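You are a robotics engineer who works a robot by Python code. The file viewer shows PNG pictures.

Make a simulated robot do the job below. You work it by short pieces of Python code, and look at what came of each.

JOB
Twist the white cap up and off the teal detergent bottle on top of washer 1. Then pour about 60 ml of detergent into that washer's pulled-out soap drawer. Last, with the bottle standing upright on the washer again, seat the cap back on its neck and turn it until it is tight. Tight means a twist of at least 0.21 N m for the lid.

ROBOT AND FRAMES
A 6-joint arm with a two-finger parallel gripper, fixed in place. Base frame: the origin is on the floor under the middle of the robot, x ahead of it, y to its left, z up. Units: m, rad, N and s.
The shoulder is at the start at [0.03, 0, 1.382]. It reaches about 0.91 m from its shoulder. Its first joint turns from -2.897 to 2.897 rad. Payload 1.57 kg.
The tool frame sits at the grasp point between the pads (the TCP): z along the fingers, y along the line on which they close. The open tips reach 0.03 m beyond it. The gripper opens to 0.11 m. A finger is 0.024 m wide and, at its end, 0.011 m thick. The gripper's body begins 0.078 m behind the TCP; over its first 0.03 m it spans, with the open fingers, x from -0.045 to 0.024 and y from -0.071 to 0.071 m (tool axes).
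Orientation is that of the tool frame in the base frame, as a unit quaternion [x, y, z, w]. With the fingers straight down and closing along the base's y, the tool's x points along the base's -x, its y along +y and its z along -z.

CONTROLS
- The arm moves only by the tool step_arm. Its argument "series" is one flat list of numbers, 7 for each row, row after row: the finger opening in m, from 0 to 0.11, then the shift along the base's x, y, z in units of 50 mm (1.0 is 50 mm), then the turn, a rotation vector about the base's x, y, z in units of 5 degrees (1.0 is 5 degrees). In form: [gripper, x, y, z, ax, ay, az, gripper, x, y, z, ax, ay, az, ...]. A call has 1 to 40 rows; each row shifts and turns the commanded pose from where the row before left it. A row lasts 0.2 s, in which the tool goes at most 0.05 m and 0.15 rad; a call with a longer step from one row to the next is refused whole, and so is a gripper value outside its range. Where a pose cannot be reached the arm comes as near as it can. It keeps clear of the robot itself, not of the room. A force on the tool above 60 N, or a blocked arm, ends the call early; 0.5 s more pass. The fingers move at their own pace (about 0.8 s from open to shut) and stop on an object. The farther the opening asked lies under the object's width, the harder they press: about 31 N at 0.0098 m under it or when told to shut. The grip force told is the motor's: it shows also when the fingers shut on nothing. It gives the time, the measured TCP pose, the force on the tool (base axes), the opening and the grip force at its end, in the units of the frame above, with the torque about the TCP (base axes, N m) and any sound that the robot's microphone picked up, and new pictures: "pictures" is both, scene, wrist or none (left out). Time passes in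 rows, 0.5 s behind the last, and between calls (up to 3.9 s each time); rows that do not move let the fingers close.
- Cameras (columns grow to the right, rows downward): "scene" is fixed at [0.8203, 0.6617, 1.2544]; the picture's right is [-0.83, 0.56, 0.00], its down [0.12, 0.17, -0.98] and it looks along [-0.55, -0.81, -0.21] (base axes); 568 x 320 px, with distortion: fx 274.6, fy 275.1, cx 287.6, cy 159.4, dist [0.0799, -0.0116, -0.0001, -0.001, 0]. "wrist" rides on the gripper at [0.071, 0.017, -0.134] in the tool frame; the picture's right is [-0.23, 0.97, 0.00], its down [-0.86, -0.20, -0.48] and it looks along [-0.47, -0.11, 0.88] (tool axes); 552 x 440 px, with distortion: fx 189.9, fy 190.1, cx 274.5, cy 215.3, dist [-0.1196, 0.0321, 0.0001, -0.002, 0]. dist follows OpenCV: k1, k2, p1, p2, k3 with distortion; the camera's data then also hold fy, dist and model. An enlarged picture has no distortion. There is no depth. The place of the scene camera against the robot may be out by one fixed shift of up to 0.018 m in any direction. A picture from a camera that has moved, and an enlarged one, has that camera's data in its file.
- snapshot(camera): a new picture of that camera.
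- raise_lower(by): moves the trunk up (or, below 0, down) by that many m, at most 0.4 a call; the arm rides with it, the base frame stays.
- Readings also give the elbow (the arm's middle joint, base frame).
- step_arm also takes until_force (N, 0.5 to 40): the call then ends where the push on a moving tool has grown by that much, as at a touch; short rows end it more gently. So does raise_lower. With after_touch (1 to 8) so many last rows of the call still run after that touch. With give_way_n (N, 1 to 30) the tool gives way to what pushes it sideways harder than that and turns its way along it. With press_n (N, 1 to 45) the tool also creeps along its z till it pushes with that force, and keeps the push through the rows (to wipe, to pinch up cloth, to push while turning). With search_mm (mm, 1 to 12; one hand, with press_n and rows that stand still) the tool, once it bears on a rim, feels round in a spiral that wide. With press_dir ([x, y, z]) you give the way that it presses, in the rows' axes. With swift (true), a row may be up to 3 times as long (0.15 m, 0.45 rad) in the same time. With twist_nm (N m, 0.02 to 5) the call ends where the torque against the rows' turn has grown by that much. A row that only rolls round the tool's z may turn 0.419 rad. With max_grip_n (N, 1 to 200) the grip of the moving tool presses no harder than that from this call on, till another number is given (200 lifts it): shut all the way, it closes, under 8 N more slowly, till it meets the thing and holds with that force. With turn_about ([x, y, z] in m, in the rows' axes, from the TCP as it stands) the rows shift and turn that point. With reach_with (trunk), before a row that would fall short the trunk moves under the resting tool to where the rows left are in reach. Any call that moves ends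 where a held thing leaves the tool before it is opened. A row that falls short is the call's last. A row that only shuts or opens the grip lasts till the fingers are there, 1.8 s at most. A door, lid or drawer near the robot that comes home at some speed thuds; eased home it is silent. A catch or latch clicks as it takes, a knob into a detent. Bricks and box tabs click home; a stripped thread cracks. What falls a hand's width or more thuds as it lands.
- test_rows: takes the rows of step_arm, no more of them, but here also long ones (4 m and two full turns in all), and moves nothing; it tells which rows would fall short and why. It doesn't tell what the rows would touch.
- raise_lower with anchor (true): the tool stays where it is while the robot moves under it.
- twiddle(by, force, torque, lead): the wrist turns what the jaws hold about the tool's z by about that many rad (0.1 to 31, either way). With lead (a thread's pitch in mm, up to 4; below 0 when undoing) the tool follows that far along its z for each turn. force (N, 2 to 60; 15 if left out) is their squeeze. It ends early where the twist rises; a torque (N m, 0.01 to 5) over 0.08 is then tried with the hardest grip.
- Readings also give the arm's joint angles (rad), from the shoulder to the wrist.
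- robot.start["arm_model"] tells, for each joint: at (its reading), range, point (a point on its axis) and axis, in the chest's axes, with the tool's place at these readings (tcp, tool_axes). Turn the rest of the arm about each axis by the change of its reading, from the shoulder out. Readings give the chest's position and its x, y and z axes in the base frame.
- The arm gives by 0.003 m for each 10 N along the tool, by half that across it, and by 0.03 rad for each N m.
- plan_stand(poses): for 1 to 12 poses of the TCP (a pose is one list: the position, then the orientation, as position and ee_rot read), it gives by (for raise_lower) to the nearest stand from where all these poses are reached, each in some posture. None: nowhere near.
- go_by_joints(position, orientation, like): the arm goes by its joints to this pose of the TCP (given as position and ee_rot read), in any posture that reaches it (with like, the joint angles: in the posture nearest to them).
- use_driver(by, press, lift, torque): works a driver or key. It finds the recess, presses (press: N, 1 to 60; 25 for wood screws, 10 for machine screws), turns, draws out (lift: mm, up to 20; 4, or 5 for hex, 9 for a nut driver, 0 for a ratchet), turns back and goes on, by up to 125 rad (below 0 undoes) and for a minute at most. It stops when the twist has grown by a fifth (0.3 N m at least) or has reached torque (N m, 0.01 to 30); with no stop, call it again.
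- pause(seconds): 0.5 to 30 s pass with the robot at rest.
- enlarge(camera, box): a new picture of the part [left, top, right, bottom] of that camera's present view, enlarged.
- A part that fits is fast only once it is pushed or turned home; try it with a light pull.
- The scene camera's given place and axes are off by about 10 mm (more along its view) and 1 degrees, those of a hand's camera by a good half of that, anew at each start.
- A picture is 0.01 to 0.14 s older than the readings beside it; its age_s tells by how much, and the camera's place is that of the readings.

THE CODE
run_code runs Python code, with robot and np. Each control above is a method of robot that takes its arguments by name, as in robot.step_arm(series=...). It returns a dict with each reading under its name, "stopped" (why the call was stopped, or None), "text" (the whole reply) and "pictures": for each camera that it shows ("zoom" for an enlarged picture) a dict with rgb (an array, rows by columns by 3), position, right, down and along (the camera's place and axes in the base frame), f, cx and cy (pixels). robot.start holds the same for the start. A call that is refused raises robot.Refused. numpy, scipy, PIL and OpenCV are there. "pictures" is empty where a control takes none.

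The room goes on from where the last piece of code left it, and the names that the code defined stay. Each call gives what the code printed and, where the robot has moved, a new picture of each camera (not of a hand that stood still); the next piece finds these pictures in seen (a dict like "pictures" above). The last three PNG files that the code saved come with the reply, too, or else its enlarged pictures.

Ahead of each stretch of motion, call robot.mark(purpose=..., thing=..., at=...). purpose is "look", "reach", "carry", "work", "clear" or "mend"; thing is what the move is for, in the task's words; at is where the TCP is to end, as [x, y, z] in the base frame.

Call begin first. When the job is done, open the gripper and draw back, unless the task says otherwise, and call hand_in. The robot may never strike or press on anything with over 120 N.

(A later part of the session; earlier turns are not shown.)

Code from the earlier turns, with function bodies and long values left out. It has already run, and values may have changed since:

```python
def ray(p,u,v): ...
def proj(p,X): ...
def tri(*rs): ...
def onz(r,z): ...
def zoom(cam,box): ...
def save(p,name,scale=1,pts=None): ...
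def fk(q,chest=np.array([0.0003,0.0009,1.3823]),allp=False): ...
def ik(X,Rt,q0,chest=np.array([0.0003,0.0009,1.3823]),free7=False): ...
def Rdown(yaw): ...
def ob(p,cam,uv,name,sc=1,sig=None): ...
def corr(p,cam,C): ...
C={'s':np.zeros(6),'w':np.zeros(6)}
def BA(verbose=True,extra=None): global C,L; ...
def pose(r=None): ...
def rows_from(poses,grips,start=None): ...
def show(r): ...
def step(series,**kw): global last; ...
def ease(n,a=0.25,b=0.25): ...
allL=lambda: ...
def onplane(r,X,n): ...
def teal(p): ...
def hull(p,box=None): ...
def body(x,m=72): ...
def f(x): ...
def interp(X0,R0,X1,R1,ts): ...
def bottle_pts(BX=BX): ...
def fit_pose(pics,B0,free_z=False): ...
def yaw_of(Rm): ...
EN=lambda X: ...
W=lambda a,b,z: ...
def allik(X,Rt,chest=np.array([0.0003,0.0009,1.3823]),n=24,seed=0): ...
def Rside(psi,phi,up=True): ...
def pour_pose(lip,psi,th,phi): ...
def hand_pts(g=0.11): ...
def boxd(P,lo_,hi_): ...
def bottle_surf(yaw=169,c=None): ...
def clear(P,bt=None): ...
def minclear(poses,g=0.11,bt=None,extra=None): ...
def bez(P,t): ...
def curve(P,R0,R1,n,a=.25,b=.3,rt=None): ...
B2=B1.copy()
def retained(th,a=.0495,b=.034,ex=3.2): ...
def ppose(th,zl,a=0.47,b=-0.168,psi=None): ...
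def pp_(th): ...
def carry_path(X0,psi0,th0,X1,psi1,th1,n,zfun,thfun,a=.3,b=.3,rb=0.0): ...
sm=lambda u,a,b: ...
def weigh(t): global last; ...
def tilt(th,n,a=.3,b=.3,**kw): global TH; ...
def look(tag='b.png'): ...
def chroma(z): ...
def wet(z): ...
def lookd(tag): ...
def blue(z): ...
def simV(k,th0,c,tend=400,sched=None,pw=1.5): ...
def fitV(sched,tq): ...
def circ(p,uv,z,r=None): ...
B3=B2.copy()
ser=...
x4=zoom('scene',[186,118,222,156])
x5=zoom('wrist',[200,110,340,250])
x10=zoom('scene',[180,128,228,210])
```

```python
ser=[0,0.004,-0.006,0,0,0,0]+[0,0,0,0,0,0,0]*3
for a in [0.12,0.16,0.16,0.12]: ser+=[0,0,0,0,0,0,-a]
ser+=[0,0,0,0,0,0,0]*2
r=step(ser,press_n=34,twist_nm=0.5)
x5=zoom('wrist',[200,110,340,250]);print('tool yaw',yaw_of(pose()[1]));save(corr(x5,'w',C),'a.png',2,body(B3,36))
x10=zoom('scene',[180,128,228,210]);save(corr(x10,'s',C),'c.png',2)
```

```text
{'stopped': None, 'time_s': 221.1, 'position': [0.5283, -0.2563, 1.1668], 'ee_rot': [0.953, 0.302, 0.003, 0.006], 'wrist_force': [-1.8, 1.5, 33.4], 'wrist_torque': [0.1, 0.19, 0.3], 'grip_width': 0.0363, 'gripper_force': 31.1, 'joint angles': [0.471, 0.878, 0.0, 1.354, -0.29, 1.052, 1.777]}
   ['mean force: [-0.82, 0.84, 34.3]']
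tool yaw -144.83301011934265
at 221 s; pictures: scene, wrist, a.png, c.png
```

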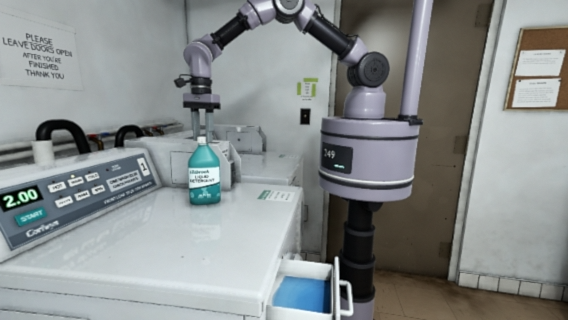

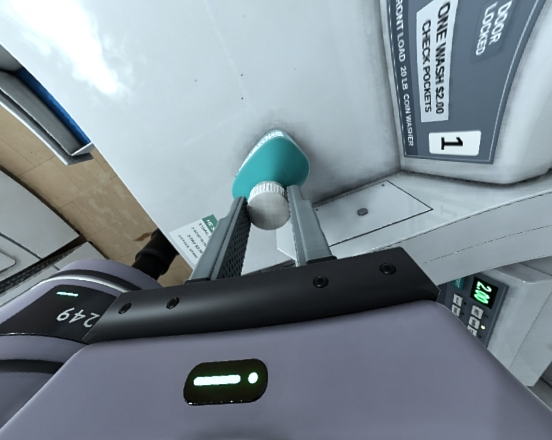

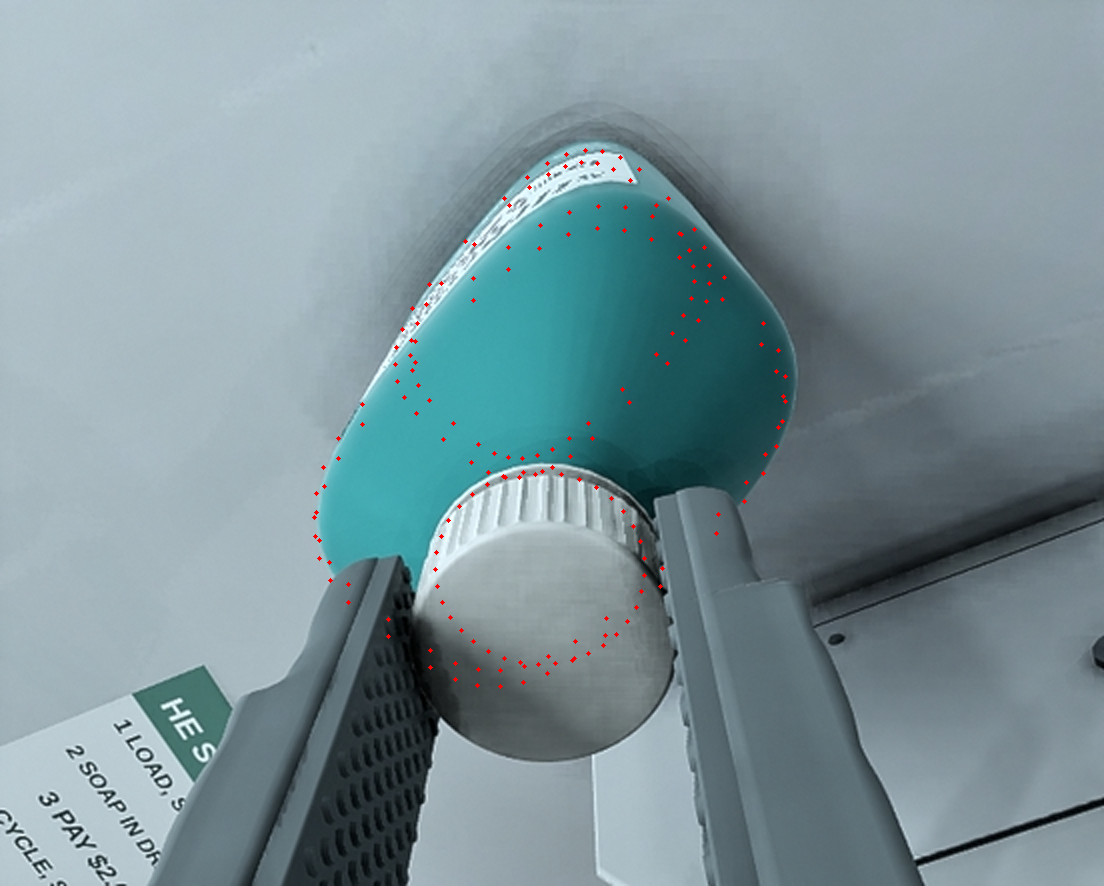

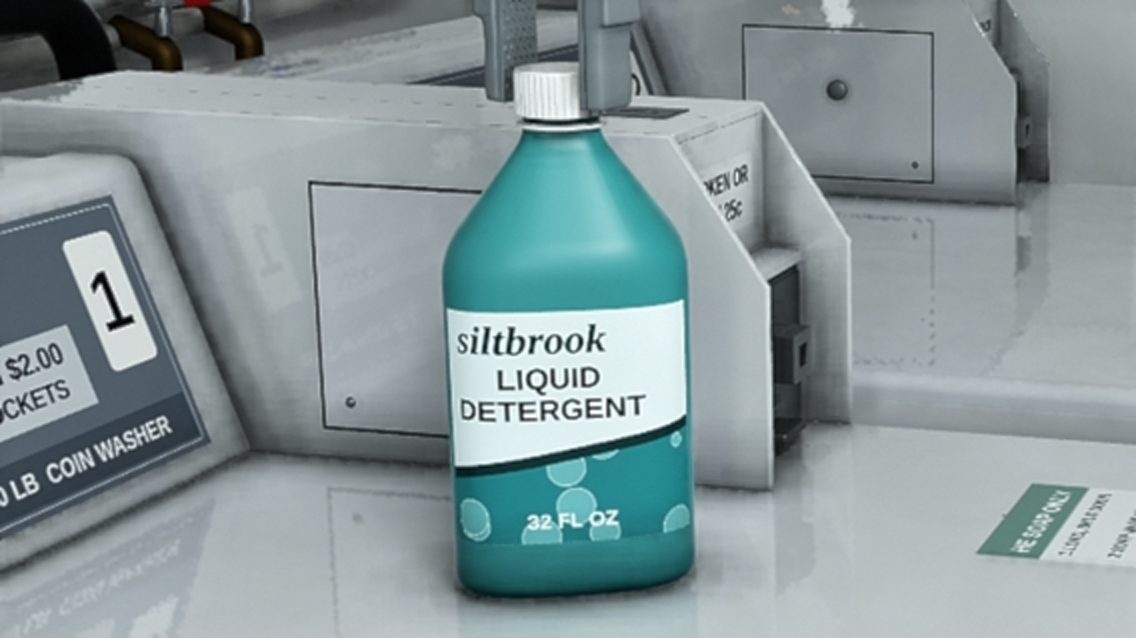

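```python
ser=[]
for a in [0.15,0.2,0.2,0.2,0.15]: ser+=[0,0,0,0,0,0,-a]
ser+=[0,0,0,0,0,0,0]*2
r=step(ser,press_n=34,twist_nm=0.2)
x5=zoom('wrist',[200,110,340,250]);print('tool yaw',yaw_of(pose()[1]));save(corr(x5,'w',C),'a.png',2,body(B3,36))
x10=zoom('scene',[180,128,228,210]);save(corr(x10,'s',C),'c.png',2)
```

```text
{'stopped': None, 'time_s': 222.7, 'position': [0.5285, -0.2564, 1.1666], 'ee_rot': [0.965, 0.264, 0.002, 0.008], 'wrist_force': [-2.3, 1.4, 32.9], 'wrist_torque': [-0.08, 0.06, 0.37], 'grip_width': 0.0363, 'gripper_force': 31.3, 'joint angles': [0.471, 0.88, 0.0, 1.351, -0.295, 1.056, 1.861]}
   ['mean force: [-2.46, 1.23, 34.42]']
tool yaw -149.39952279763992
at 223 s; pictures: scene, wrist, a.png, c.png
```

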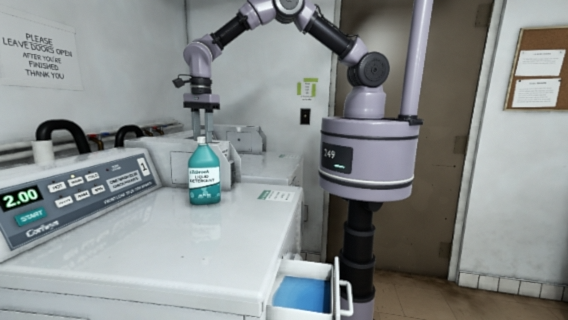

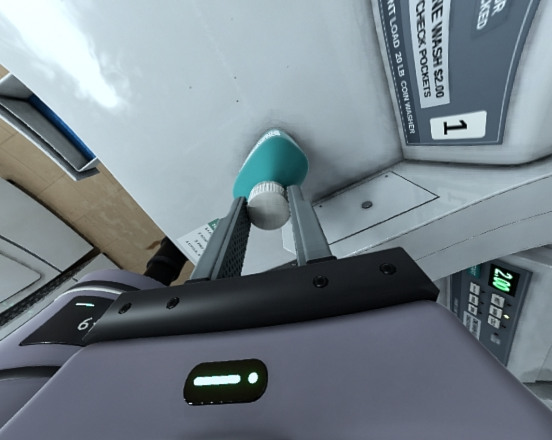

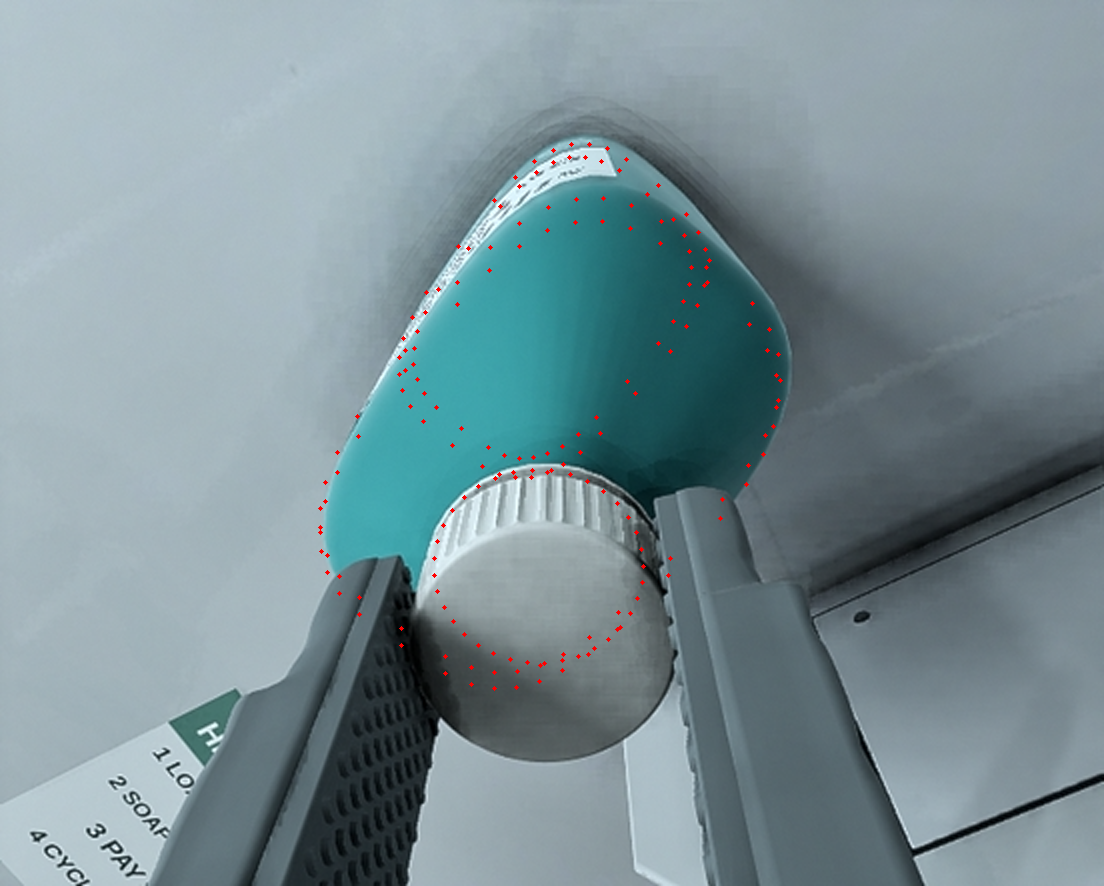

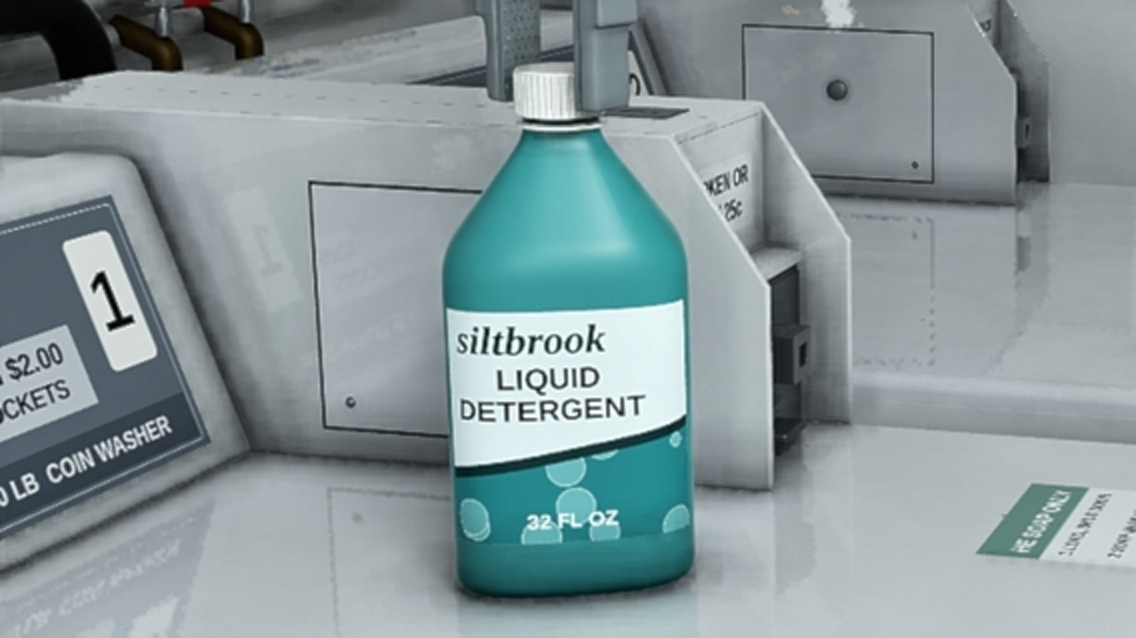

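```python
robot.mark(purpose='clear',thing='white cap',at=[0.51,-0.22,1.30])
r=step([0,0,0,0,0,0,0]*5,press_n=1.5)
if abs(r['wrist_force'][2])<6:
    X0,R0=pose()
    ps=[(X0,R0)]+curve([X0,X0+[0,0,0.09],np.array([0.51,-0.22,1.30])],R0,R0,9,.35,.3)
    r=step(rows_from(ps,[0.06,0.075,0.09]+[0.11]*7))
x4=zoom('scene',[180,128,228,210]);save(x4,'a.png',2)
x12=zoom('scene',[150,190,380,320]);save(x12,'b.png',2)
x13=zoom('wrist',[0,0,552,290]);save(x13,'c.png',2)
```

```text
{'stopped': None, 'time_s': 223.9, 'position': [0.5286, -0.2556, 1.1653], 'ee_rot': [0.966, 0.259, 0.0, 0.007], 'wrist_force': [-0.9, 0.4, 1.5], 'wrist_torque': [-0.18, -0.11, 0.01], 'grip_width': 0.0363, 'gripper_force': 30.6, 'joint angles': [0.469, 0.873, 0.0, 1.361, -0.293, 1.052, 1.873]}
   ['mean force: [-1.24, 0.86, 7.98]']
{'stopped': None, 'time_s': 226.8, 'position': [0.51, -0.2203, 1.3009], 'ee_rot': [0.966, 0.258, 0.002, 0.003], 'wrist_force': [0.2, 0.0, -0.4], 'wrist_torque': [-0.02, 0.0, -0.02], 'grip_width': 0.1096, 'gripper_force': 0.0, 'joint angles': [0.429, 0.6, 0.0, 1.405, -0.377, 1.332, 1.817]}
at 227 s; pictures: scene, wrist, a.png, b.png, c.png
```

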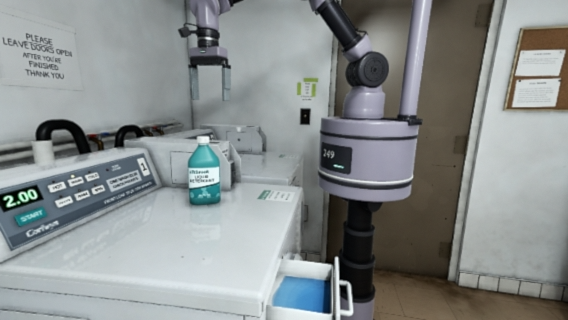

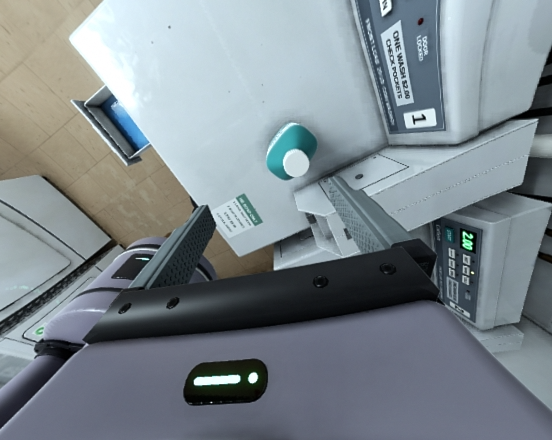

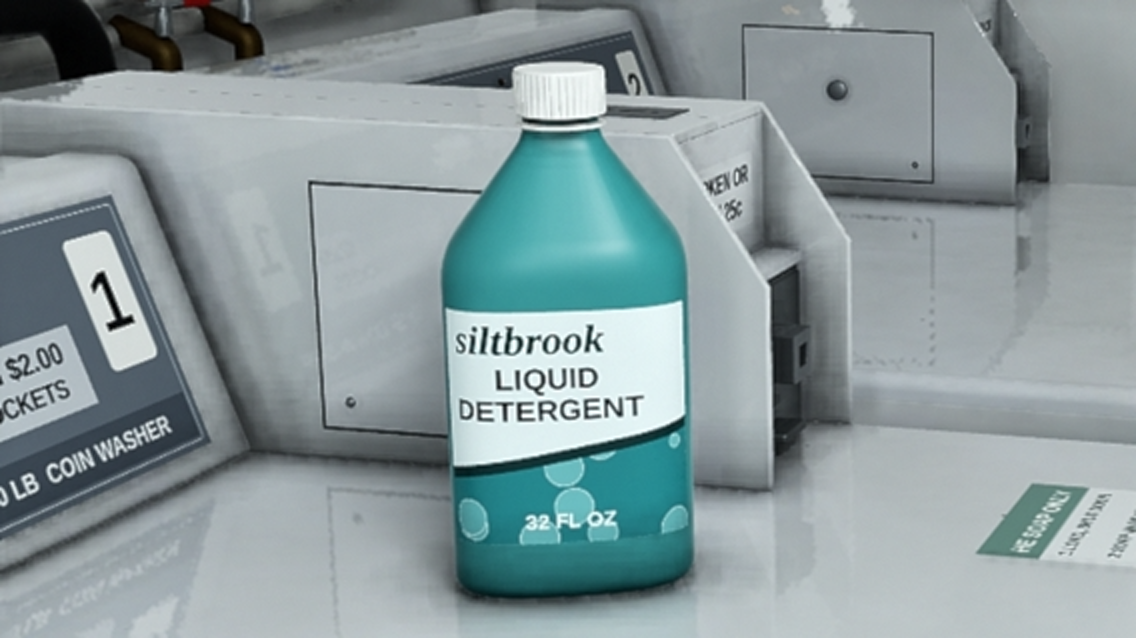

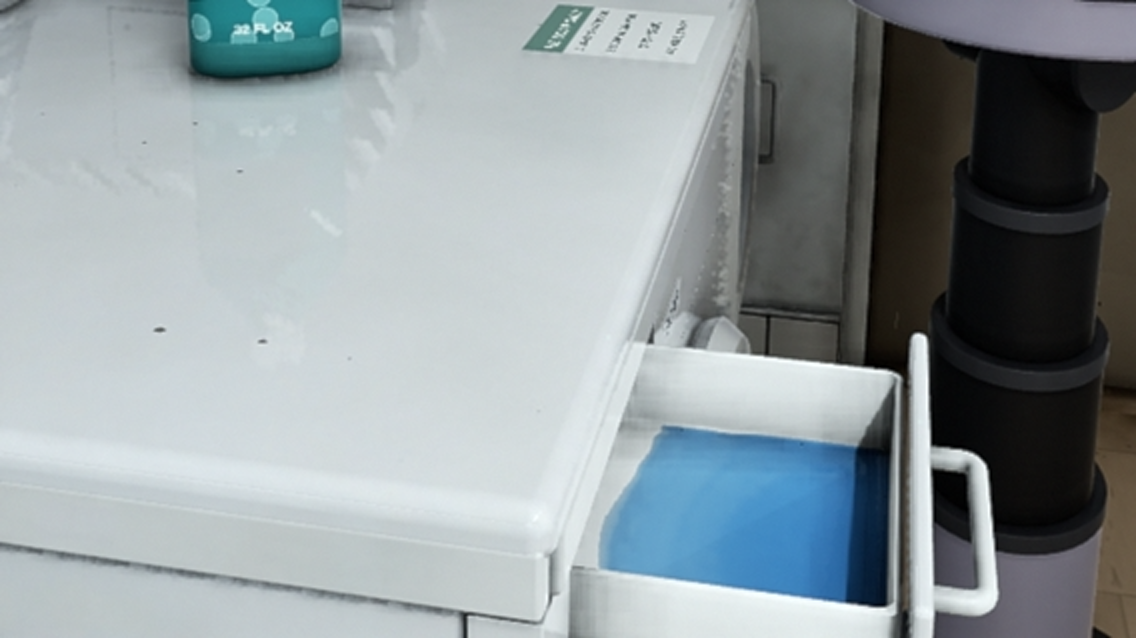

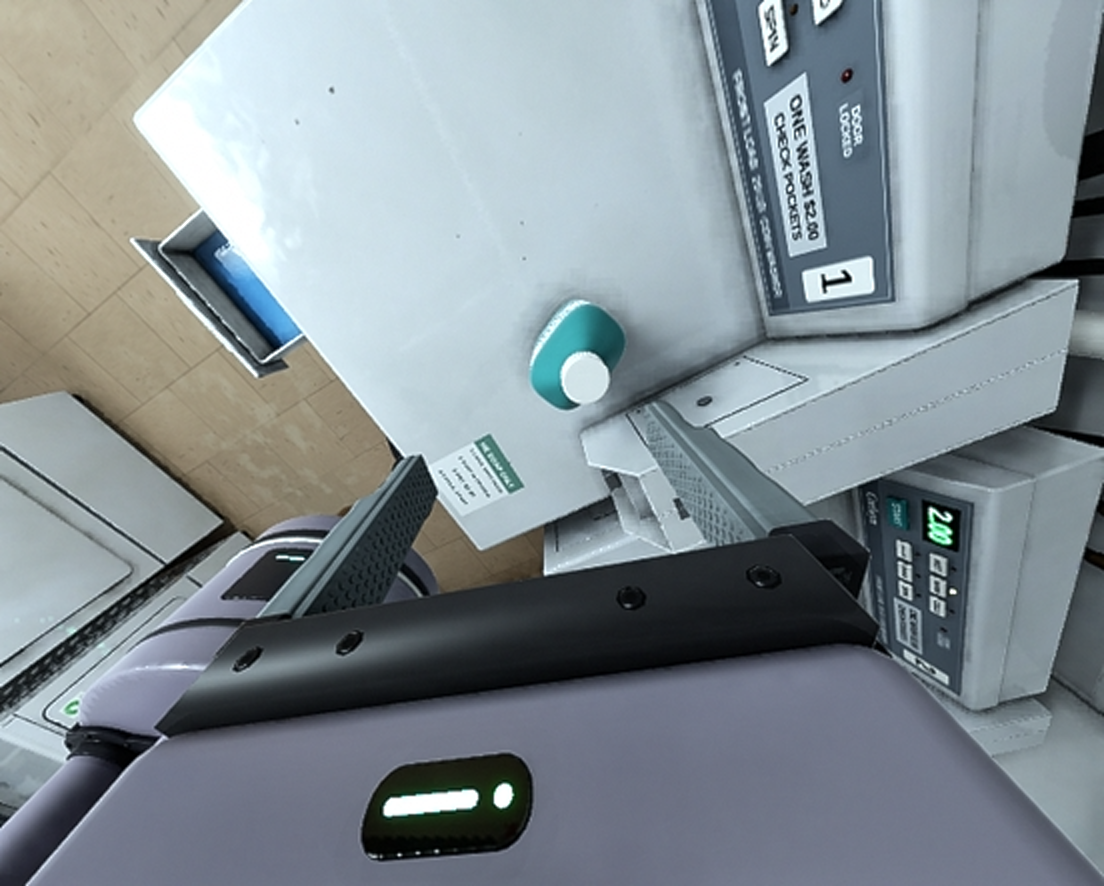

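Request:
hand_in()

```text
Handed in.
```

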